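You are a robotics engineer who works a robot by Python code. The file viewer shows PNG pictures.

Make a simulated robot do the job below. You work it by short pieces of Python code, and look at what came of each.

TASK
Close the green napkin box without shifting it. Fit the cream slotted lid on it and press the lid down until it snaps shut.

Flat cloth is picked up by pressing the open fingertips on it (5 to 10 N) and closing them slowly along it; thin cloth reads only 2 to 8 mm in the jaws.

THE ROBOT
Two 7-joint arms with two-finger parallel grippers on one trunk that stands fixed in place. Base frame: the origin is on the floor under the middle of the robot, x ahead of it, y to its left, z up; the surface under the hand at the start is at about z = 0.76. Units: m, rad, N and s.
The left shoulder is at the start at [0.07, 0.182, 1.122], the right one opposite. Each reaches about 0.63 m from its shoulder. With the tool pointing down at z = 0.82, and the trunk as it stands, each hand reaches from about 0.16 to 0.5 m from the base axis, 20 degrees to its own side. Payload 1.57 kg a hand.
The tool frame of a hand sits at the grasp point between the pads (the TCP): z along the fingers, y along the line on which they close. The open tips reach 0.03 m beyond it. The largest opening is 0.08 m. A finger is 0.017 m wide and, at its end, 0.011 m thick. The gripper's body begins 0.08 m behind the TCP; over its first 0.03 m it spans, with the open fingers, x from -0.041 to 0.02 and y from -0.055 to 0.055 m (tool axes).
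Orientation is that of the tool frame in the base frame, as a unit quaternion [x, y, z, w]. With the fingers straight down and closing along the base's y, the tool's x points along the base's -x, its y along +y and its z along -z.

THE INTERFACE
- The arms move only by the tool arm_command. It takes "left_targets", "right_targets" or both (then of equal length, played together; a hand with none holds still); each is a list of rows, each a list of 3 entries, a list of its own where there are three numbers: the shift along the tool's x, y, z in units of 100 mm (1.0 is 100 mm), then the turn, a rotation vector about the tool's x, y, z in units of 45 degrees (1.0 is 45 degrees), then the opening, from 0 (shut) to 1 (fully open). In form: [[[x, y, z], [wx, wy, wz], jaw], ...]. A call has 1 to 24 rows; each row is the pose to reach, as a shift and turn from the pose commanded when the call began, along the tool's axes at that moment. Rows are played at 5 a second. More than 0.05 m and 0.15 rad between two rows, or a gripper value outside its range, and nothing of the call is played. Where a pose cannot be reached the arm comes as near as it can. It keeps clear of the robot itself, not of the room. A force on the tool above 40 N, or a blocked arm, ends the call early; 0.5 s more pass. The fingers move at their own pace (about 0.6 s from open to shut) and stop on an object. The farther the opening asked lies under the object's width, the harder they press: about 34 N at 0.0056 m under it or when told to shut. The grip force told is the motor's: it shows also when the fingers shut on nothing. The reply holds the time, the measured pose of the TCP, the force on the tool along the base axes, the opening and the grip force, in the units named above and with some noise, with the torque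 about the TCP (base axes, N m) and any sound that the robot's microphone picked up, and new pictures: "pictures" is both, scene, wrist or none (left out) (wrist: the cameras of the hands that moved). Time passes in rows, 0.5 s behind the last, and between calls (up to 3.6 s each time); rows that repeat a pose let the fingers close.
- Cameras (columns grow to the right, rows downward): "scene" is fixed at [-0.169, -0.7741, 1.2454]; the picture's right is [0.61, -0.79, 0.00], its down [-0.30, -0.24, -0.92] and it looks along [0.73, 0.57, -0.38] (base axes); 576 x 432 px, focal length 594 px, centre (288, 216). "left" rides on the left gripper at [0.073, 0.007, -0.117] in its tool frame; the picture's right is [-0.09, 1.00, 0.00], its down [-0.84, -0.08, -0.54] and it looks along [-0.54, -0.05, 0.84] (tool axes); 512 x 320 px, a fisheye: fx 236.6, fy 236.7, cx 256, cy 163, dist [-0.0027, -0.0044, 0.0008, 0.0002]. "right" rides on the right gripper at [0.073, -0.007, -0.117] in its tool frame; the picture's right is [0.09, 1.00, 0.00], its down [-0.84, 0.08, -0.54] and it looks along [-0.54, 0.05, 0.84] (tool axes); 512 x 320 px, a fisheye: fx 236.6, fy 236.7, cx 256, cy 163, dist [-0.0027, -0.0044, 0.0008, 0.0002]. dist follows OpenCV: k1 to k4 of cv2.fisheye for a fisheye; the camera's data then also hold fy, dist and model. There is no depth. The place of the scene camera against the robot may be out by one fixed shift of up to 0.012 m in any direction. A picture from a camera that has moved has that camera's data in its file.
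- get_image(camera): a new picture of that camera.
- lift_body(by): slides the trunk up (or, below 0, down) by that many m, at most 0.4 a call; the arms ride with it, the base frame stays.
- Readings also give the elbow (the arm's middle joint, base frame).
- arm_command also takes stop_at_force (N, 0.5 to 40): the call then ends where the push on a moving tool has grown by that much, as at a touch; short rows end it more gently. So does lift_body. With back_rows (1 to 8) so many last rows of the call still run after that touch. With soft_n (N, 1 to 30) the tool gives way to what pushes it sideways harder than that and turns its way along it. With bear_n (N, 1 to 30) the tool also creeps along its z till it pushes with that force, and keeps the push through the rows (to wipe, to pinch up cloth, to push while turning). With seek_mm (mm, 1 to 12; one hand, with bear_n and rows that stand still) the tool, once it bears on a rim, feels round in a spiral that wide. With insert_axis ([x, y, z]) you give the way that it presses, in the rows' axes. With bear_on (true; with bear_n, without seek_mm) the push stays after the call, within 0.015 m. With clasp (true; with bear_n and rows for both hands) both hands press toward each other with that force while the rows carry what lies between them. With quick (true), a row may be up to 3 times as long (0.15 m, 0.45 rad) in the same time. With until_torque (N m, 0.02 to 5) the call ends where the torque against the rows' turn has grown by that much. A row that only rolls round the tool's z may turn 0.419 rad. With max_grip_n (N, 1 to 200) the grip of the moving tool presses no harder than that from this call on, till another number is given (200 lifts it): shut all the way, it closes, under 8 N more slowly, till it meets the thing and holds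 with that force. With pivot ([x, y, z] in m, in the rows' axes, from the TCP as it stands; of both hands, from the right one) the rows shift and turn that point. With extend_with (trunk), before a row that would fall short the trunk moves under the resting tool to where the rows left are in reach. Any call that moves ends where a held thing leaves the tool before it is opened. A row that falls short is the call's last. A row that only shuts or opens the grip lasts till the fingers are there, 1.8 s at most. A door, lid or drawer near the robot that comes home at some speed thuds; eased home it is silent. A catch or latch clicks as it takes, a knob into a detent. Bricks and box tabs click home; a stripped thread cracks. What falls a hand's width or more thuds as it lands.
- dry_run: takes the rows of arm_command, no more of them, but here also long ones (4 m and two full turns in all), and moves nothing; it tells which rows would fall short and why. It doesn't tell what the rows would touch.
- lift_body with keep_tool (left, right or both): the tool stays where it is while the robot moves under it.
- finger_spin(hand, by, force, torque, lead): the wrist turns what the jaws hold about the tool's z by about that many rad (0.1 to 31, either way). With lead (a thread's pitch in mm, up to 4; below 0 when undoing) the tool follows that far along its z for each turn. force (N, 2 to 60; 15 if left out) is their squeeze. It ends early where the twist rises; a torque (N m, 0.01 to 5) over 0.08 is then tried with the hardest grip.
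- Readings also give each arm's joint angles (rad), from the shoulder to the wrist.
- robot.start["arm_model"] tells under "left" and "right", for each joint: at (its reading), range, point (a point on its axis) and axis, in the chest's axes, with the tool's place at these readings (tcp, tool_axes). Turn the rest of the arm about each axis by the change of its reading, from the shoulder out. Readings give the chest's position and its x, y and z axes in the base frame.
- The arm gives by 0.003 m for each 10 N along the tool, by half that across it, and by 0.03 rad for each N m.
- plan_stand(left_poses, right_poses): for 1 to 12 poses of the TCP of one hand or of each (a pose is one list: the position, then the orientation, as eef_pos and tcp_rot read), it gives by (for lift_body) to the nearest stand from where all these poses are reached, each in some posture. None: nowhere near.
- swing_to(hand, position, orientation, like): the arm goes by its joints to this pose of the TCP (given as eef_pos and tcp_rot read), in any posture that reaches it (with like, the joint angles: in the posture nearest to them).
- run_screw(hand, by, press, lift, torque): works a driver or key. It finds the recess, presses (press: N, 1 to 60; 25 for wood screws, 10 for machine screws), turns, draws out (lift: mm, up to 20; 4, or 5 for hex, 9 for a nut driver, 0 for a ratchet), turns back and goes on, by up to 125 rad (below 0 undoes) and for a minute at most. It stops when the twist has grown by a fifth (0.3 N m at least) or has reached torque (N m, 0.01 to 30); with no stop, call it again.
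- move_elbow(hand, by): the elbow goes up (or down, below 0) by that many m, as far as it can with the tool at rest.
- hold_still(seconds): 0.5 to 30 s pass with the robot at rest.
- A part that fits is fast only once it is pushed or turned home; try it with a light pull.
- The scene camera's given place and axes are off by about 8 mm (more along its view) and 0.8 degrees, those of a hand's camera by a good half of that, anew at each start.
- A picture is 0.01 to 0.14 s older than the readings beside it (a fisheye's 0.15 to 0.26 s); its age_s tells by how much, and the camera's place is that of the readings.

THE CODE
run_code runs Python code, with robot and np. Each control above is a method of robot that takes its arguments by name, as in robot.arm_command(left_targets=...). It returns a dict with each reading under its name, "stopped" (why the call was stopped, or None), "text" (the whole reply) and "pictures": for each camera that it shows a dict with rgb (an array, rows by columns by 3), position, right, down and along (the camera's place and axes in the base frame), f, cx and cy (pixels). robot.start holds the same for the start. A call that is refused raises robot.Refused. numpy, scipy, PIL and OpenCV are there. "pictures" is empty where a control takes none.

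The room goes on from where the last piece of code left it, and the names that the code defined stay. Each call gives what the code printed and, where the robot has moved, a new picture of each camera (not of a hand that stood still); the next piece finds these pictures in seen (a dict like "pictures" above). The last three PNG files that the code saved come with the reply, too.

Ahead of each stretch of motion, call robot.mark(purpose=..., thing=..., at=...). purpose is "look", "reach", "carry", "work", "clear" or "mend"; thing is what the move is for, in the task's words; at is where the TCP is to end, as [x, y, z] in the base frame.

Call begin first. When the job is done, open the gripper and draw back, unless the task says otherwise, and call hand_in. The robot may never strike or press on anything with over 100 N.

Request:
begin()

```text
The code runs in /workdir/runs/start0.
t: 0.0
left_eef_pos: [0.3557, -0.059, 1.0889]
left_tcp_rot: [0.0, 1.0, 0.002, -0.001]
left_wrist_force: [-1.0, 0.0, -0.1]
left_torque: [-0.03, -0.02, 0.03]
left_finger_gap: 0.0798
left_finger_force: 0.0
left_joint angles: [2.154, -0.297, -1.627, 0.675, -1.033, 1.854, -2.105]
left_elbow: [0.2402, 0.0963, 1.234]
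right_eef_pos: [0.2413, -0.344, 1.0516]
right_tcp_rot: [-0.002, 1.0, 0.001, -0.001]
right_wrist_force: [-0.7, -0.2, 0.5]
right_torque: [-0.01, -0.03, 0.0]
right_finger_gap: 0.08
right_finger_force: 0.1
right_joint angles: [0.522, 1.843, -0.031, 1.955, 2.002, -1.929, 0.384]
right_elbow: [0.059, -0.3954, 1.1851]
trunk travel left (down, up): [-0.759, 0.181]
chest position: [0.0021, -0.0019, 1.1223]
chest axes: [[1.0, 0.0002, -0.0019], [-0.0002, 1.0, 0.0023], [0.0019, -0.0023, 1.0]]
at 0 s; pictures: scene, right, left
```

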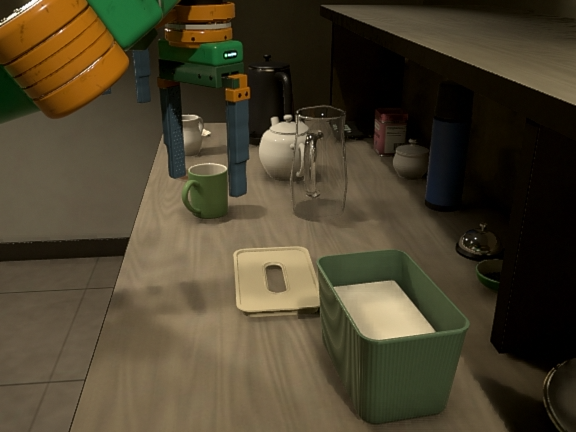

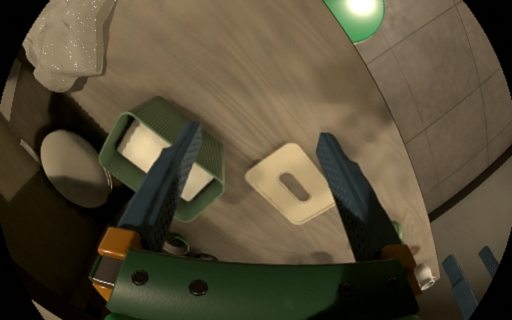

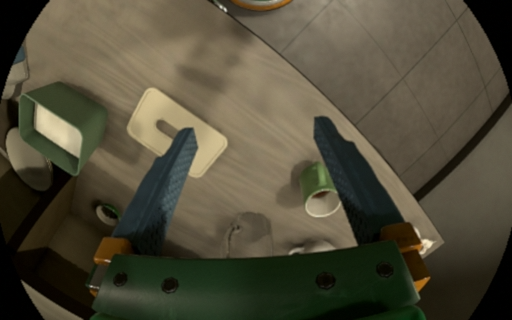

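```python
import cv2, json
from PIL import Image
print(robot.start.keys())
for k,p in robot.start['pictures'].items():
    print(k,{a:(b if a!='rgb' else b.shape) for a,b in p.items()})
print(robot.start['arm_model'])
P0=robot.start['pictures']
def up(p,name,box=None,s=3):
    im=Image.fromarray(p['rgb'] if isinstance(p,dict) else p)
    if box: im=im.crop(box)
    im=im.resize((int(im.width*s),int(im.height*s)),Image.BICUBIC); im.save(name)
up(P0['scene'],'a.png',(216,226,486,432),4)
up(P0['right'],'b.png',(80,80,360,240),4)
up(P0['left'],'c.png',(0,60,260,200),4)
```

```text
dict_keys(['stopped', 'text', 't', 'left_eef_pos', 'left_tcp_rot', 'left_wrist_force', 'left_torque', 'left_finger_gap', 'left_finger_force', 'left_joint angles', 'left_elbow', 'right_eef_pos', 'right_tcp_rot', 'right_wrist_force', 'right_torque', 'right_finger_gap', 'right_finger_force', 'right_joint angles', 'right_elbow', 'trunk travel left (down, up)', 'chest position', 'chest axes', 'pictures', 'arm_model'])
scene {'position': array([-0.169 , -0.7741,  1.2454]), 'right': array([ 0.6122, -0.7907,  0.    ]), 'down': array([-0.3042, -0.2355, -0.923 ]), 'along': array([ 0.7298,  0.5651, -0.3848]), 'f': 593.5, 'cx': 288.0, 'cy': 216.0, 'age_s': 0.042, 'rgb': (432, 576, 3)}
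right {'position': array([ 0.1681, -0.3507,  1.1678]), 'right': array([-0.0931,  0.9957,  0.0013]), 'down': array([0.8378, 0.0777, 0.5405]), 'along': array([ 0.538 ,  0.0514, -0.8413]), 'f': 236.6, 'cx': 256.0, 'cy': 163.0, 'fy': 236.7, 'dist': array([-0.0027, -0.0044,  0.0008,  0.0002]), 'model': 'fisheye', 'age_s': 0.161, 'rgb': (320, 512, 3)}
left {'position': array([ 0.2818, -0.0536,  1.207 ]), 'right': array([9.180e-02, 9.957e-01, 6.000e-04]), 'down': array([ 0.8363, -0.0774,  0.5429]), 'along': array([ 0.5406, -0.0493, -0.8398]), 'f': 236.6, 'cx': 256.0, 'cy': 163.0, 'fy': 236.7, 'dist': array([-0.0027, -0.0044,  0.0008,  0.0002]), 'model': 'fisheye', 'age_s': 0.233, 'rgb': (320, 512, 3)}
{'left': {'at': [2.15409, -0.29653, -1.62665, 0.67632, -1.03323, 1.85424, -2.10522], 'range': [[-1.15192, 2.96706], [-0.40143, 2.56563], [-2.56563, 2.56563], [0.03491, 2.51327], [-2.86234, 2.86234], [-2.00713, 2.00713], [-3.00197, 3.00197]], 'point': [[0.0678, 0.1323, -0.0004], [0.0678, 0.1846, -0.0005], [0.1201, 0.1655, 0.0342], [0.2372, 0.0996, 0.1104], [0.2836, 0.059, 0.1397], [0.3506, -0.0541, 0.1787], [0.3507, -0.0543, 0.1237]], 'axis': [[0.0, -1.0, 0.0023], [-0.5524, 0.0019, 0.8336], [-0.7972, 0.2911, -0.5289], [0.5651, 0.0516, -0.8234], [-0.4888, 0.825, -0.2838], [0.8603, 0.5098, 0.0004], [-0.0026, 0.0035, 1.0]], 'slides': [False, False, False, False, False, False, False], 'tcp': [0.3512, -0.0548, -0.0313], 'tool_axes': [[-1.0, -0.0007, -0.0026], [-0.0006, 1.0, -0.0035], [0.0026, -0.0035, -1.0]]}, 'right': {'at': [0.52273, 1.84342, -0.03176, 1.95425, 2.00207, -1.92929, 0.38432], 'range': [[-1.15192, 2.96706], [-0.40143, 2.56563], [-2.56563, 2.56563], [0.03491, 2.51327], [-2.86234, 2.86234], [-2.00713, 2.00713], [-3.00197, 3.00197]], 'point': [[0.0678, -0.1272, 0.0002], [0.0678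, -0.1795, 0.0003], [0.059, -0.2426, 0.0158], [0.0581, -0.3899, 0.0623], [0.1186, -0.3871, 0.0939], [0.2374, -0.3387, 0.1421], [0.2376, -0.3389, 0.0871]], 'axis': [[0.0, -1.0, 0.0023], [-0.8655, -0.0011, -0.5009], [-0.1349, -0.9625, 0.2352], [-0.4546, 0.2711, 0.8484], [0.8669, 0.3532, 0.3517], [0.3757, -0.9267, 0.0047], [0.0026, -0.004, -1.0]], 'slides': [False, False, False, False, False, False, False], 'tcp': [0.238, -0.3395, -0.0679], 'tool_axes': [[-1.0, -0.0009, -0.0026], [-0.0009, 1.0, -0.004], [0.0026, -0.004, -1.0]]}}
at 0 s; pictures: a.png, b.png, c.png
```

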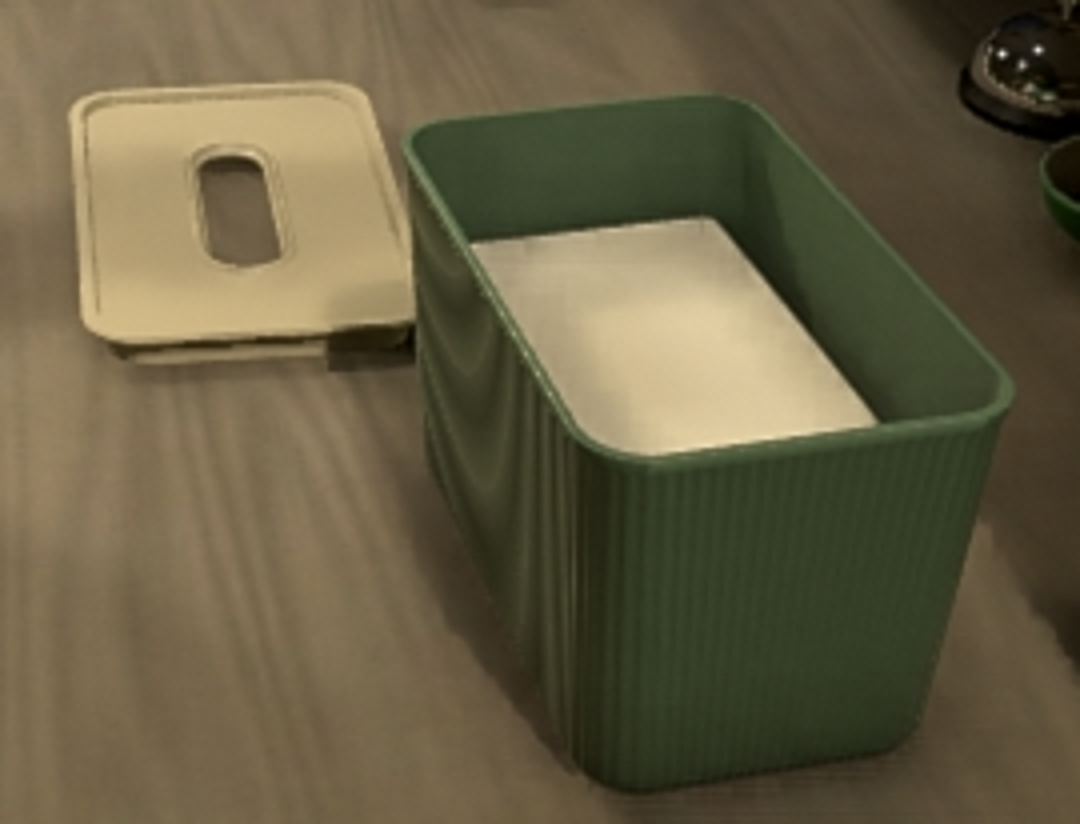

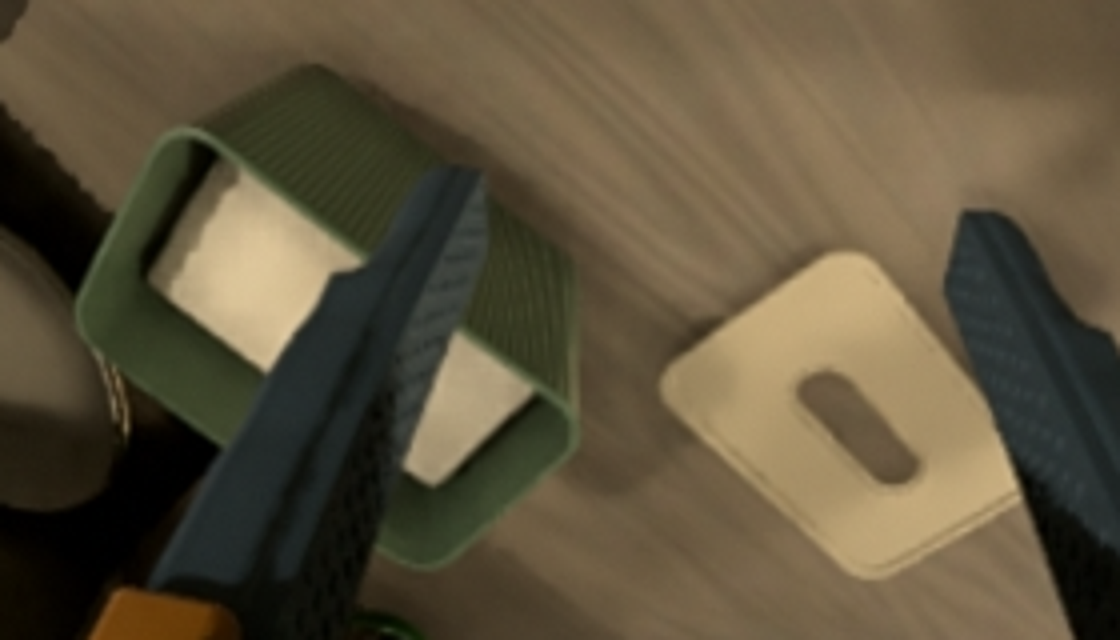

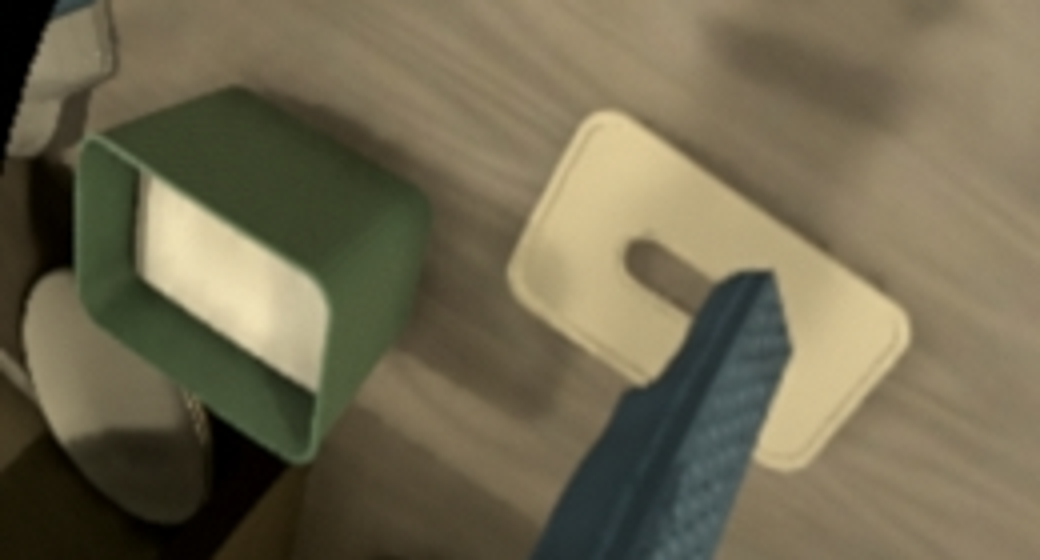

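```python
from scipy.spatial.transform import Rotation as Rot
from scipy.optimize import least_squares
def ray(p,u,v):
    x=(u-p['cx'])/p['f']; y=(v-p['cy'])/p.get('fy',p['f'])
    if p.get('model')=='fisheye':
        rd=np.hypot(x,y); th=rd; k=p['dist']
        for _ in range(10): th=rd/(1+k[0]*th**2+k[1]*th**4+k[2]*th**6+k[3]*th**8)
        d=np.array([x/rd*np.sin(th),y/rd*np.sin(th),np.cos(th)])
    else: d=np.array([x,y,1.])
    d=d[0]*p['right']+d[1]*p['down']+d[2]*p['along']
    return d/np.linalg.norm(d)
def proj(p,X):
    X=np.atleast_2d(X)-p['position']
    x=X@p['right'];y=X@p['down'];z=X@p['along']
    if p.get('model')=='fisheye':
        r=np.hypot(x,y); th=np.arctan2(r,z);k=p['dist']
        td=th*(1+k[0]*th**2+k[1]*th**4+k[2]*th**6+k[3]*th**8)
        return np.c_[p['cx']+p['f']*x/r*td,p['cy']+p['fy']*y/r*td]
    return np.c_[p['cx']+p['f']*x/z,p['cy']+p['f']*y/z]
def onz(p,u,v,z):
    d=ray(p,u,v); return p['position']+d*(z-p['position'][2])/d[2]
def tri(obs):
    A=np.zeros((3,3));b=np.zeros(3)
    for p,u,v in obs:
        d=ray(p,u,v);M=np.eye(3)-np.outer(d,d);A+=M;b+=M@p['position']
    X=np.linalg.solve(A,b)
    return X,[np.round(proj(p,X)[0]-[u,v],1) for p,u,v in obs]
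def avg(cam,n=6):
    ps=[]
    for i in range(n):
        r=robot.get_image(camera=cam); ps.append(r['pictures'][cam])
    q=dict(ps[-1]); q['rgb']=np.clip(np.mean([p['rgb'].astype(float) for p in ps],0)+.5,0,255).astype(np.uint8)
    for k in ['position','right','down','along']: q[k]=np.mean([p[k] for p in ps],0)
    return q
A0={c:avg(c) for c in ['scene','right','left']}
S,Rr,L=A0['scene'],A0['right'],A0['left']
sc=lambda x,y:(S,216+x/4-.5,226+y/4-.5)
rc=lambda x,y:(Rr,80+x/4-.5,80+y/4-.5)
lc=lambda x,y:(L,x/4-.5,60+y/4-.5)
np.set_printoptions(precision=4,suppress=True)
print('lid near-left',tri([sc(88,332),rc(843,252),lc(602,112)]))
print('lid near-right',tri([rc(660,385),lc(510,278)]))
print('lid far-left',tri([sc(78,98),lc(908,325)]))
print('lid far-right',tri([sc(358,88),rc(868,578),lc(792,468)]))
print('box near-left',tri([sc(610,460),rc(180,130),lc(92,138)]))
print('box near-right',tri([sc(1008,402),rc(80,320),lc(85,305)]))
print('box far-left',tri([sc(412,132),rc(575,428),lc(322,285)]))
print('box far-right',tri([sc(742,100),rc(425,568),lc(305,462)]))
print('box bottom near-left',tri([sc(605,783),rc(315,65),lc(238,87)]))
up(S,'a.png',None,2)
print(robot.get_image(camera='scene')['text'])
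```

```text
lid near-left (array([ 0.3627, -0.267 ,  0.7919]), [array([-2.3,  3.5]), array([1.4, 2. ]), array([-1.9,  1.3])])
lid near-right (array([ 0.4411, -0.3468,  0.788 ]), [array([ 0.3, -0.7]), array([-0.2,  0.7])])
lid far-left (array([ 0.4972, -0.135 ,  0.7948]), [array([-3.7,  2.5]), array([-1.5,  3.5])])
lid far-right (array([ 0.5835, -0.2167,  0.7864]), [array([-5.6,  4.7]), array([-1.4,  2.2]), array([-1. ,  2.6])])
box near-left (array([ 0.2816, -0.5232,  0.8911]), [array([-4.3,  3.5]), array([-1.3,  1.6]), array([-0.4,  1.3])])
box near-right (array([ 0.3664, -0.5934,  0.8911]), [array([-5.1,  4.7]), array([-2.3,  2.1]), array([0.1, 1.1])])
box far-left (array([ 0.3914, -0.3811,  0.895 ]), [array([-5.5,  4.3]), array([-1.8,  1.6]), array([-0.8,  3. ])])
box far-right (array([ 0.4842, -0.4512,  0.8914]), [array([-5.1,  4.3]), array([-2.8,  2.1]), array([0.2, 1.7])])
box bottom near-left (array([ 0.2946, -0.5187,  0.775 ]), [array([-5.5,  3.1]), array([-1.7,  1.1]), array([-0.2,  1.6])])
taken
at 0 s; pictures: a.png
```

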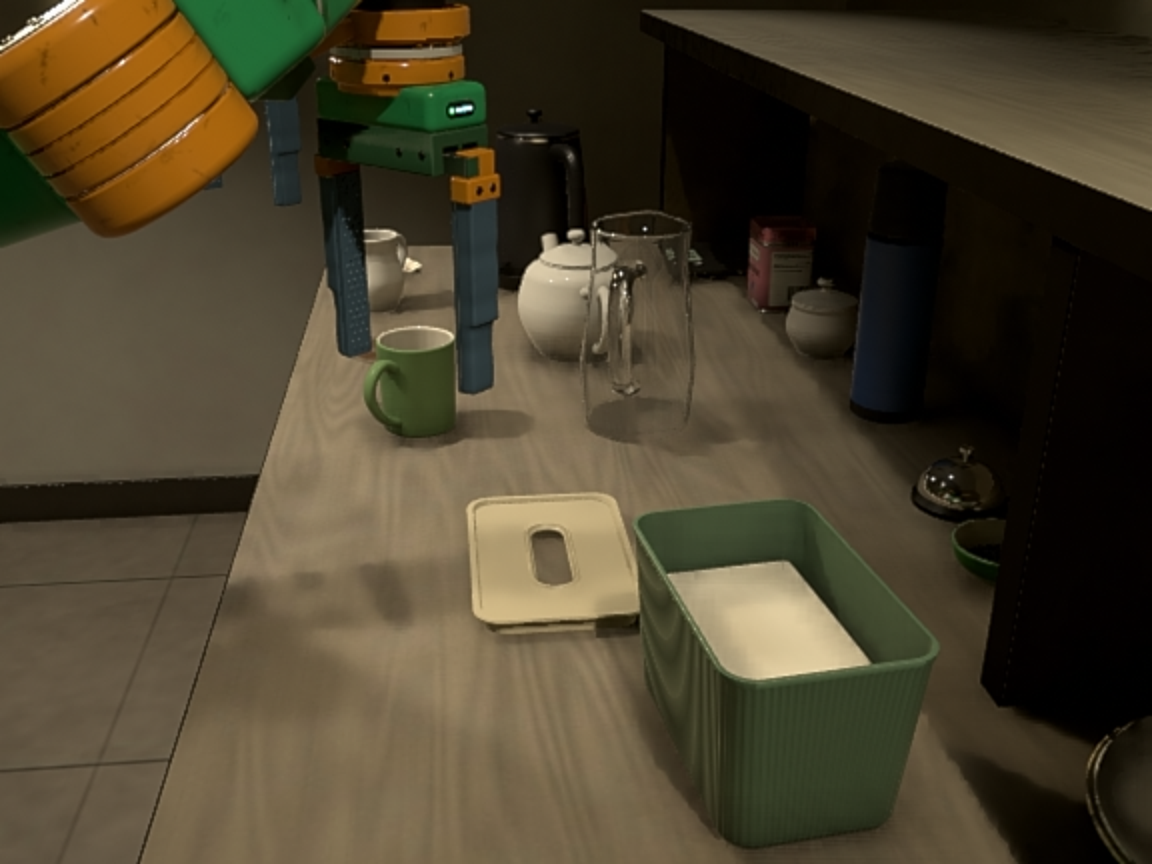

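```python
def upg(p,name,box,s,g=0.7):
    im=(255*(p['rgb']/255.)**g).astype(np.uint8); up(im,name,box,s)
upg(S,'a.png',(226,238,336,324),10)
upg(S,'b.png',(120,30,270,210),6,.6)
upg(Rr,'c.png',None,2.5,.6)
```

```text
at 0 s; pictures: a.png, b.png, c.png
```

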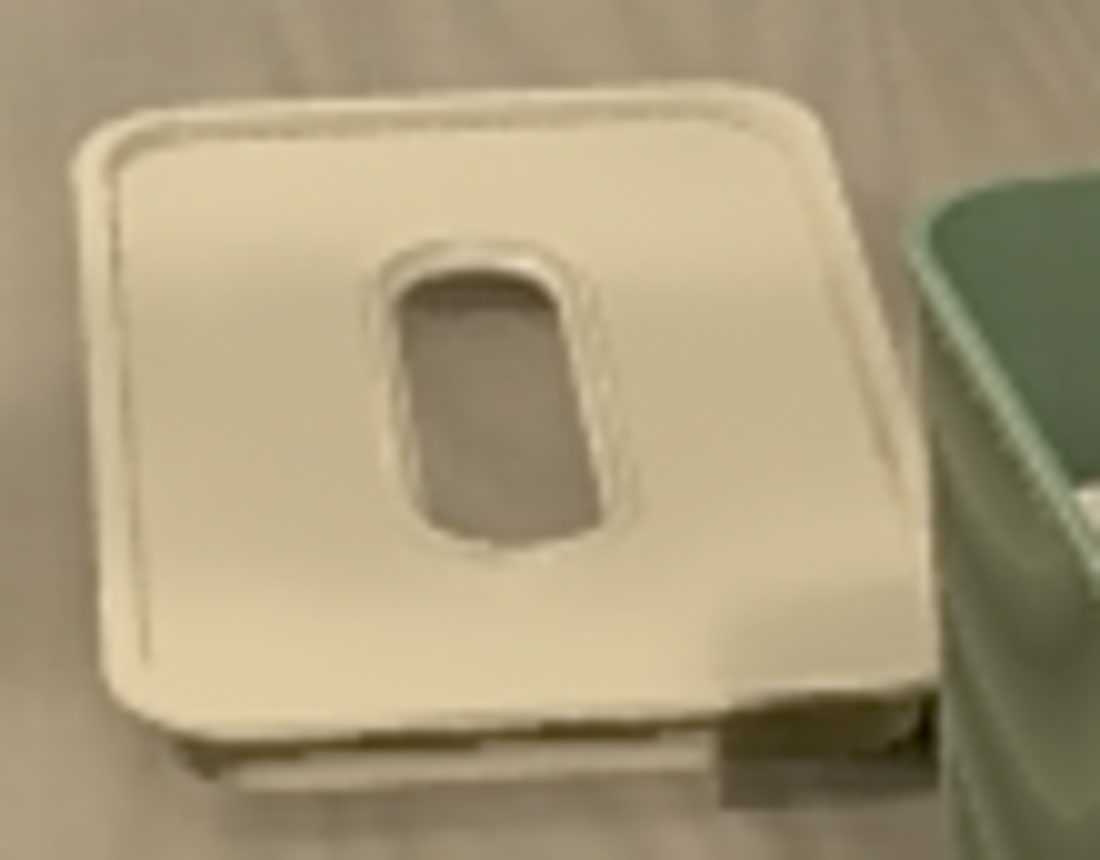

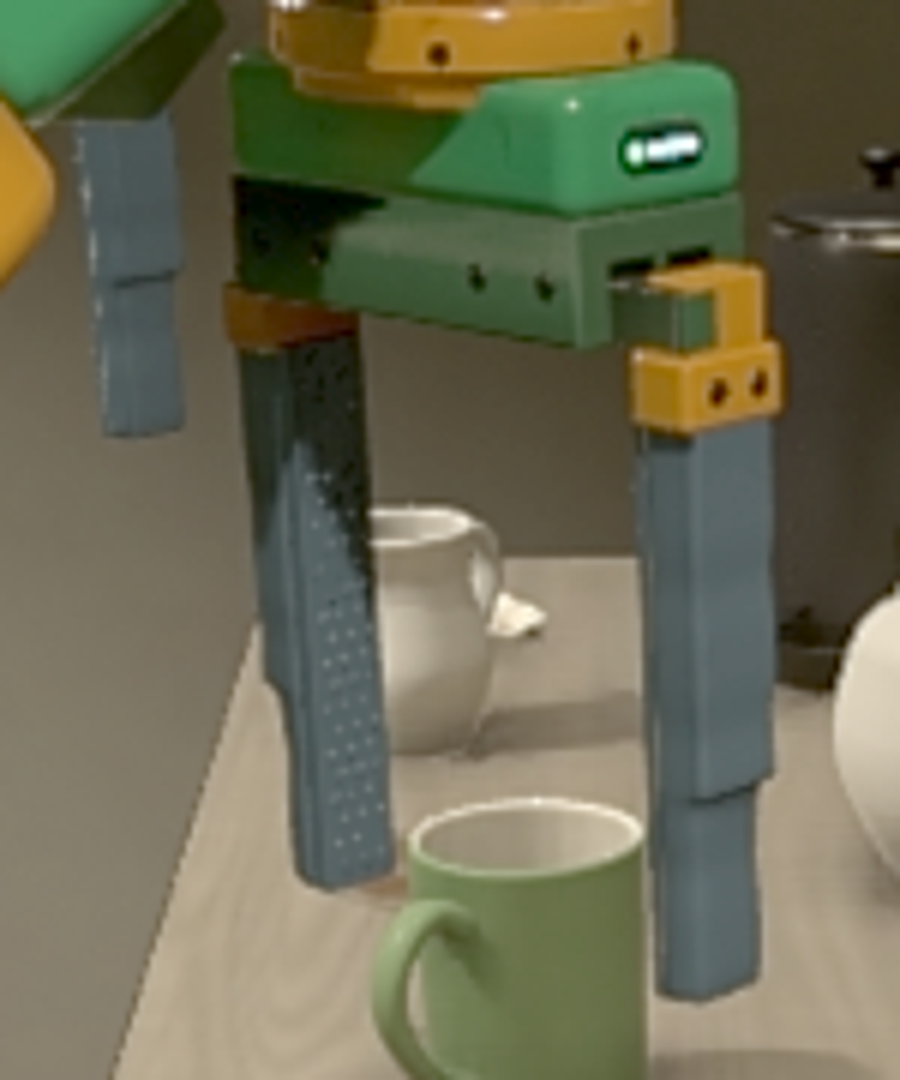

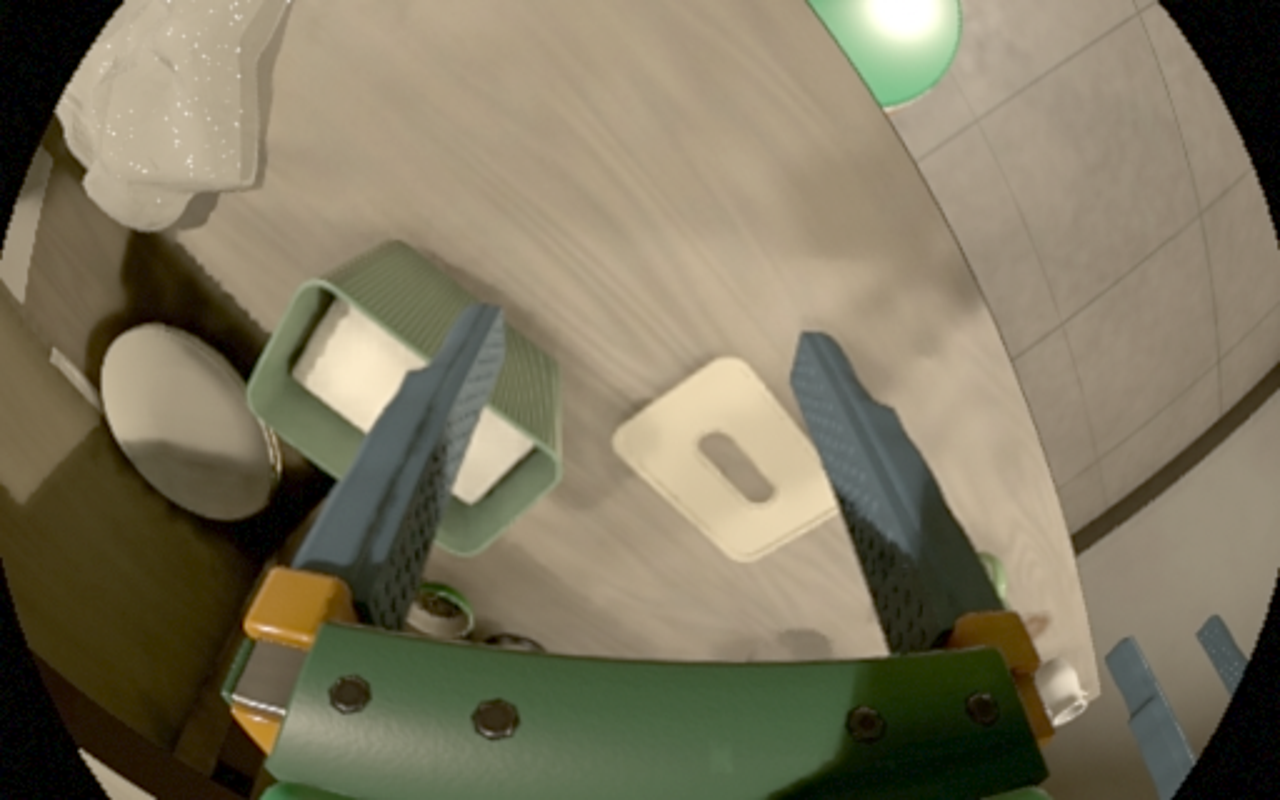

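```python
from scipy.ndimage import map_coordinates, gaussian_filter
def rrect(a,b,r,n=12,m=5):
    pts=[];ns=[]
    for k,(sx,sy) in enumerate([(1,1),(-1,1),(-1,-1),(1,-1)]):
        c=np.array([sx*(a-r),sy*(b-r)])
        for t in (np.arange(m)+.5)/m:
            an=(k+t)*np.pi/2; d=np.array([np.cos(an),np.sin(an)]); pts.append(c+r*d); ns.append(d)
        an=(k+1)*np.pi/2; d=np.array([np.cos(an),np.sin(an)])
        s2=[(1,1),(-1,1),(-1,-1),(1,-1)][(k+1)%4]; c2=np.array([s2[0]*(a-r),s2[1]*(b-r)])
        for t in (np.arange(n)+.5)/n: pts.append(c+(c2-c)*t+r*d); ns.append(d)
    return np.array(pts),np.array(ns)
def place(pts,x,y,z,yaw):
    c,s=np.cos(yaw),np.sin(yaw)
    return np.c_[x+c*pts[:,0]-s*pts[:,1],y+s*pts[:,0]+c*pts[:,1],np.full(len(pts),z)]
def corr(p,e):
    q=dict(p);M=np.c_[p['right'],p['down'],p['along']]
    q['position']=p['position']+M@e[:3]; M2=M@Rot.from_rotvec(e[3:]).as_matrix()
    q['right'],q['down'],q['along']=M2.T; return q
def overlay(p,curves,name,box=None,s=4,g=.7,pts=None):
    if box is None: box=(0,0,p['rgb'].shape[1],p['rgb'].shape[0])
    im=(255*(p['rgb']/255.)**g).astype(np.uint8)[box[1]:box[3],box[0]:box[2]]
    im=cv2.resize(im,None,fx=s,fy=s,interpolation=cv2.INTER_CUBIC)
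    for C in curves:
        uv=(proj(p,C)+.5-box[:2])*s
        cv2.polylines(im,[np.round(uv*8).astype(np.int32)],True,(255,0,0),1,cv2.LINE_AA,3)
    if pts is not None:
        for q in pts:
            cv2.circle(im,tuple(np.round((np.array(q)+.5-box[:2])*s).astype(int).tolist()),2,(0,0,255),-1)
    Image.fromarray(im).save(name)
def fing(pos,quat,gap):
    R=Rot.from_quat(quat).as_matrix();out=[]
    for s in (1,-1):
        out.append(np.array(pos)+np.array([[-.0085,s*gap/2,.03],[.0085,s*gap/2,.03],[.0085,s*(gap/2+.011),.03],[-.0085,s*(gap/2+.011),.03]])@R.T)
    return out
st=robot.start
FR=fing(st['right_eef_pos'],st['right_tcp_rot'],.08);FL=fing(st['left_eef_pos'],st['left_tcp_rot'],.08)
overlay(S,FR+FL,'a.png',(90,60,270,210),6)
overlay(Rr,FR+FL,'b.png',(160,100,512,320),4)
overlay(L,FR+FL,'c.png',(160,100,360,200),6)
```

```text
at 0 s; pictures: a.png, b.png, c.png
```

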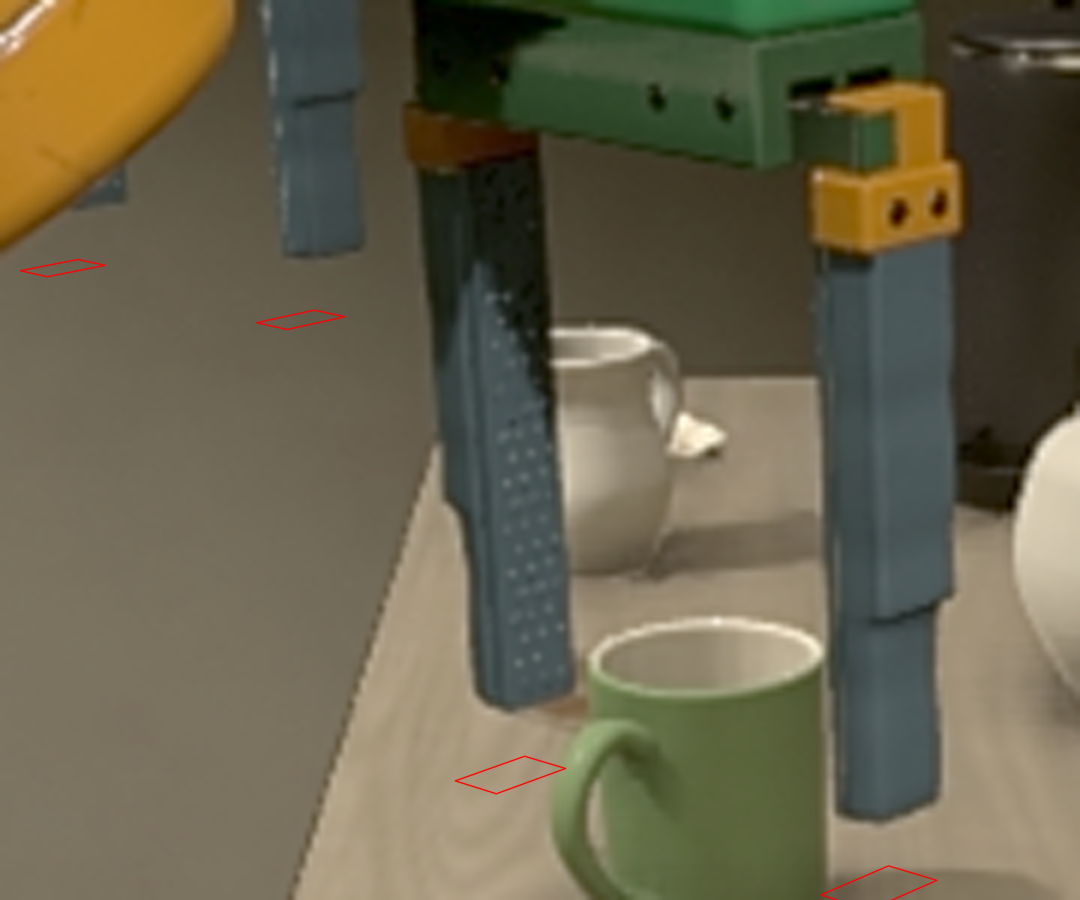

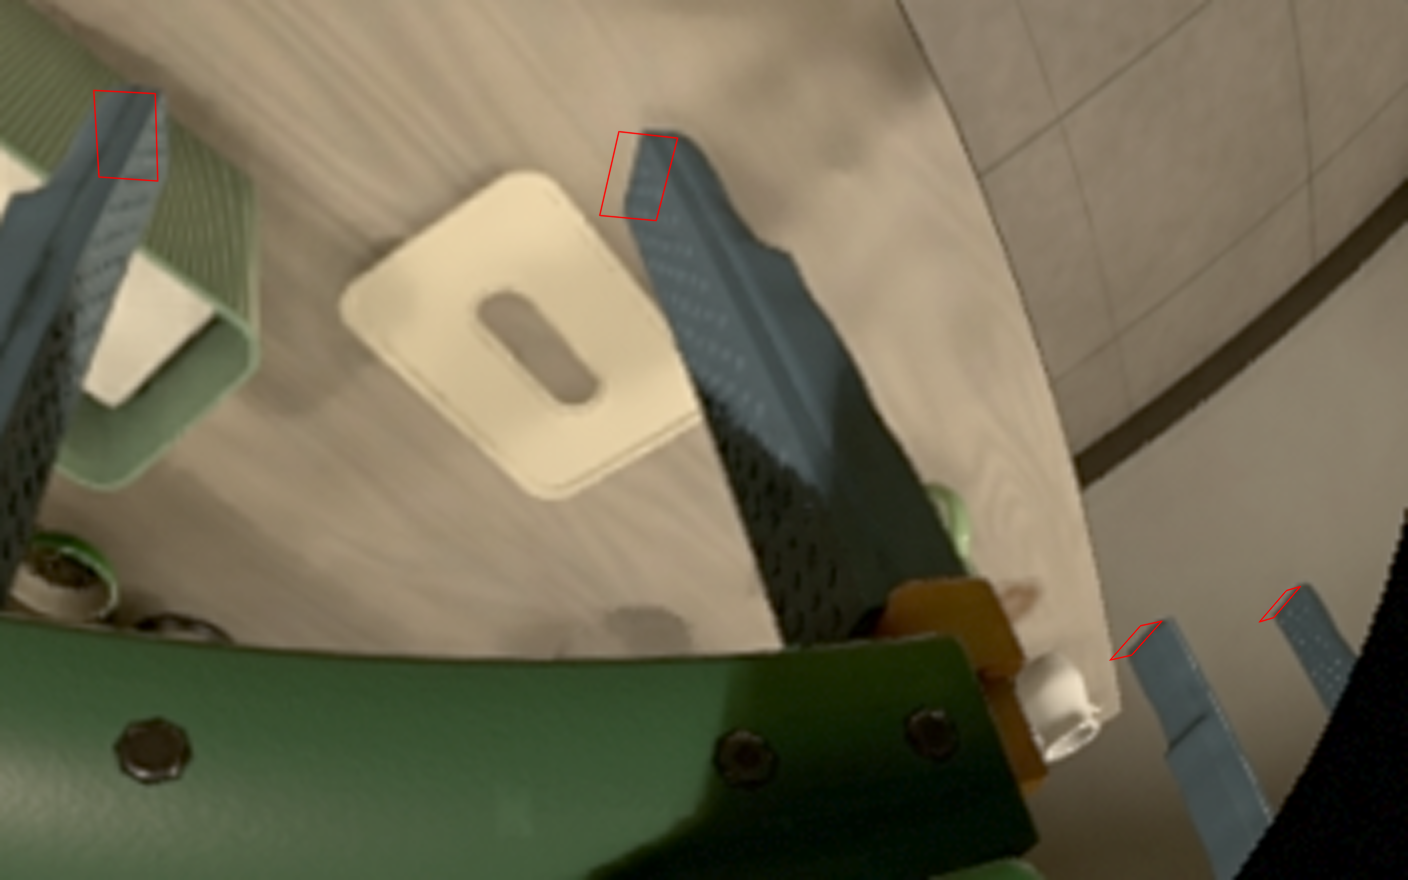

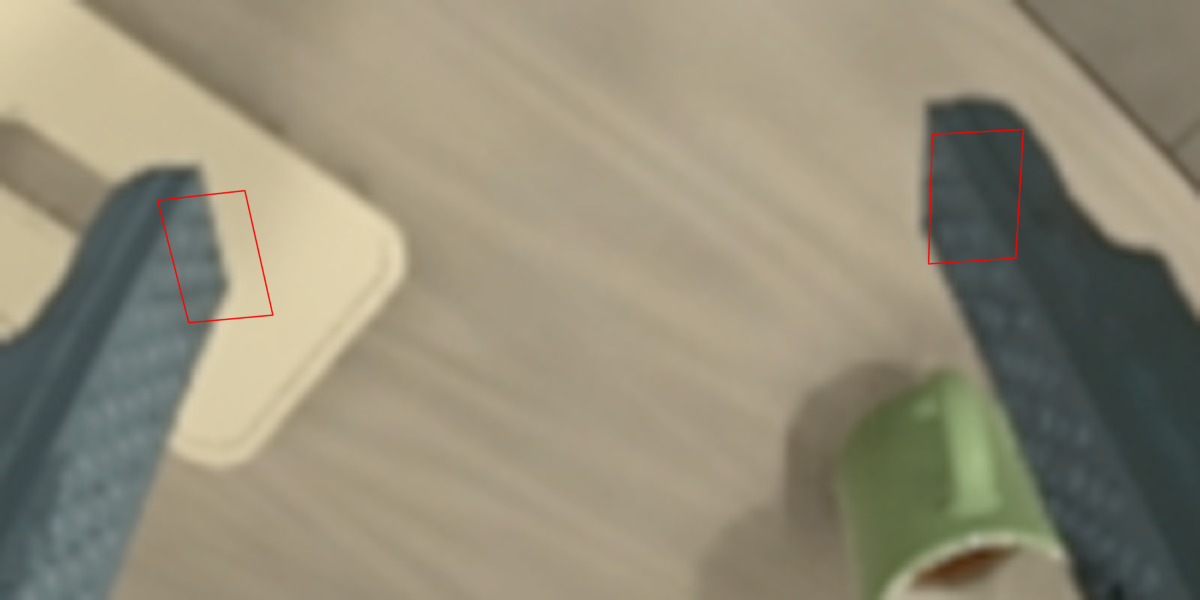

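```python
def tiles(items,name,s=14,w=32,g=.55):
    ims=[]
    for p,(x,y) in items:
        im=(255*(p['rgb']/255.)**g).astype(np.uint8)[y:y+w,x:x+w]
        im=cv2.resize(im,None,fx=s,fy=s,interpolation=cv2.INTER_CUBIC)
        for k in range(0,w,4):
            cv2.putText(im,str(x+k),(int((k+.5)*s),14),0,.38,(255,255,0),1); cv2.line(im,(int((k+.5)*s),0),(int((k+.5)*s),20),(255,0,0),1)
            cv2.putText(im,str(y+k),(0,int((k+.5)*s)-2),0,.38,(255,255,0),1); cv2.line(im,(0,int((k+.5)*s)),(20,int((k+.5)*s)),(255,0,0),1)
            for j in range(0,w,4): cv2.circle(im,(int((k+.5)*s),int((j+.5)*s)),1,(255,0,0),-1)
        ims.append(im)
    while len(ims)%3: ims.append(ims[0]*0)
    Image.fromarray(np.vstack([np.hstack(ims[i:i+3]) for i in range(0,len(ims),3)])).save(name)
tiles([(Rr,(180,116)),(Rr,(304,124)),(L,(172,120)),(L,(304,112)),(Rr,(436,248)),(Rr,(472,240))],'a.png')
tiles([(S,(160,156)),(S,(220,176)),(S,(128,84)),(S,(92,76))],'b.png')
```

```text
at 0 s; pictures: a.png, b.png
```

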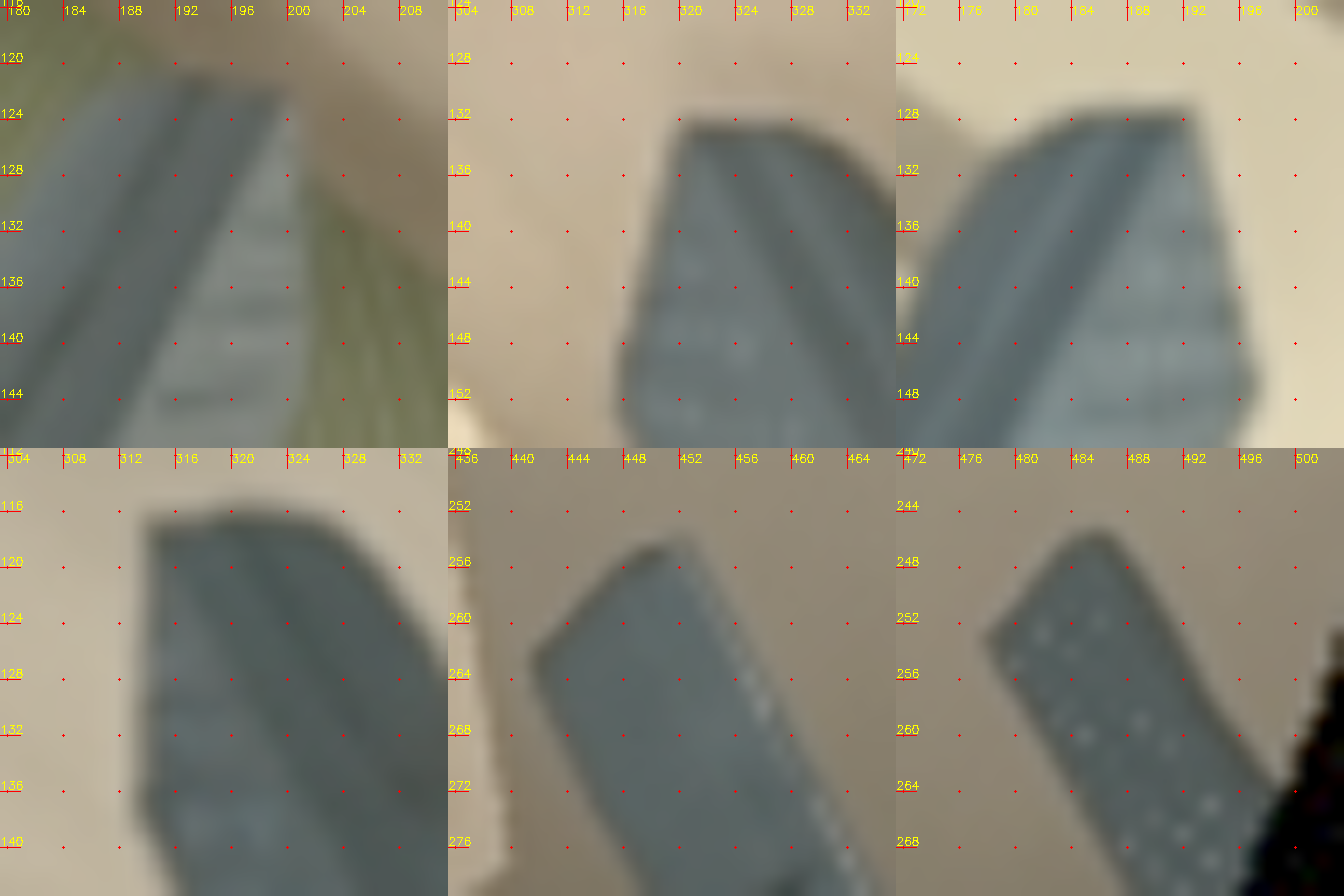

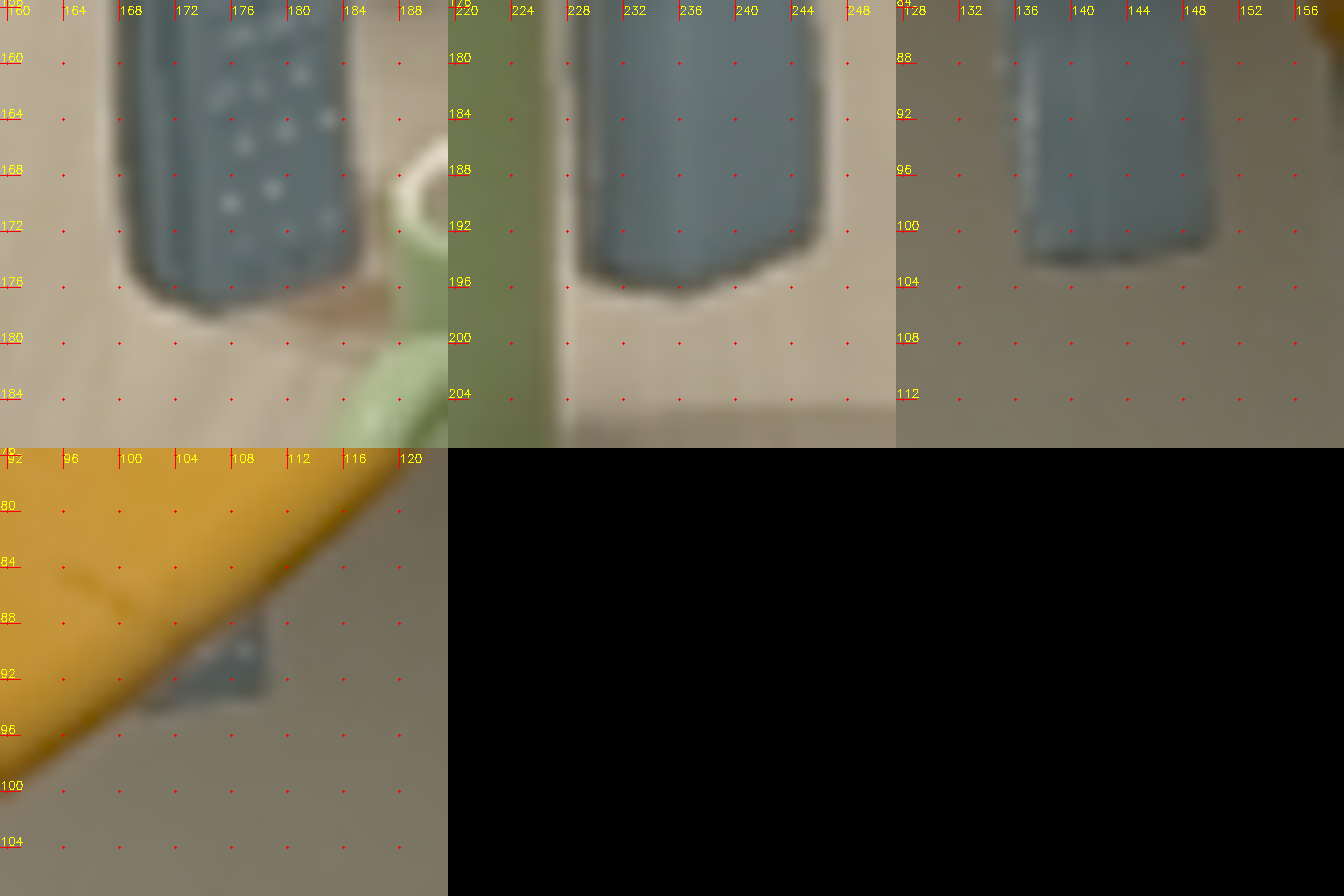

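```python
def chan(p,kind):
    a=p['rgb'].astype(float)
    if kind=='lum': return gaussian_filter(a@[.4,.45,.15],.5)
    if kind=='rim': return gaussian_filter(a[...,1]-.75*a[...,0],.5)
ims=[]
for p,b in [(S,(300,235,480,355)),(Rr,(80,100,260,220)),(L,(0,70,180,190))]:
    c=chan(p,'rim')[b[1]:b[3],b[0]:b[2]]; ims.append(cv2.resize(np.clip(c*5,0,255).astype(np.uint8),None,fx=4,fy=4,interpolation=cv2.INTER_CUBIC))
Image.fromarray(np.vstack(ims)).save('a.png')
upg(S,'b.png',(305,240,480,432),6)
```

```text
at 0 s; pictures: a.png, b.png
```

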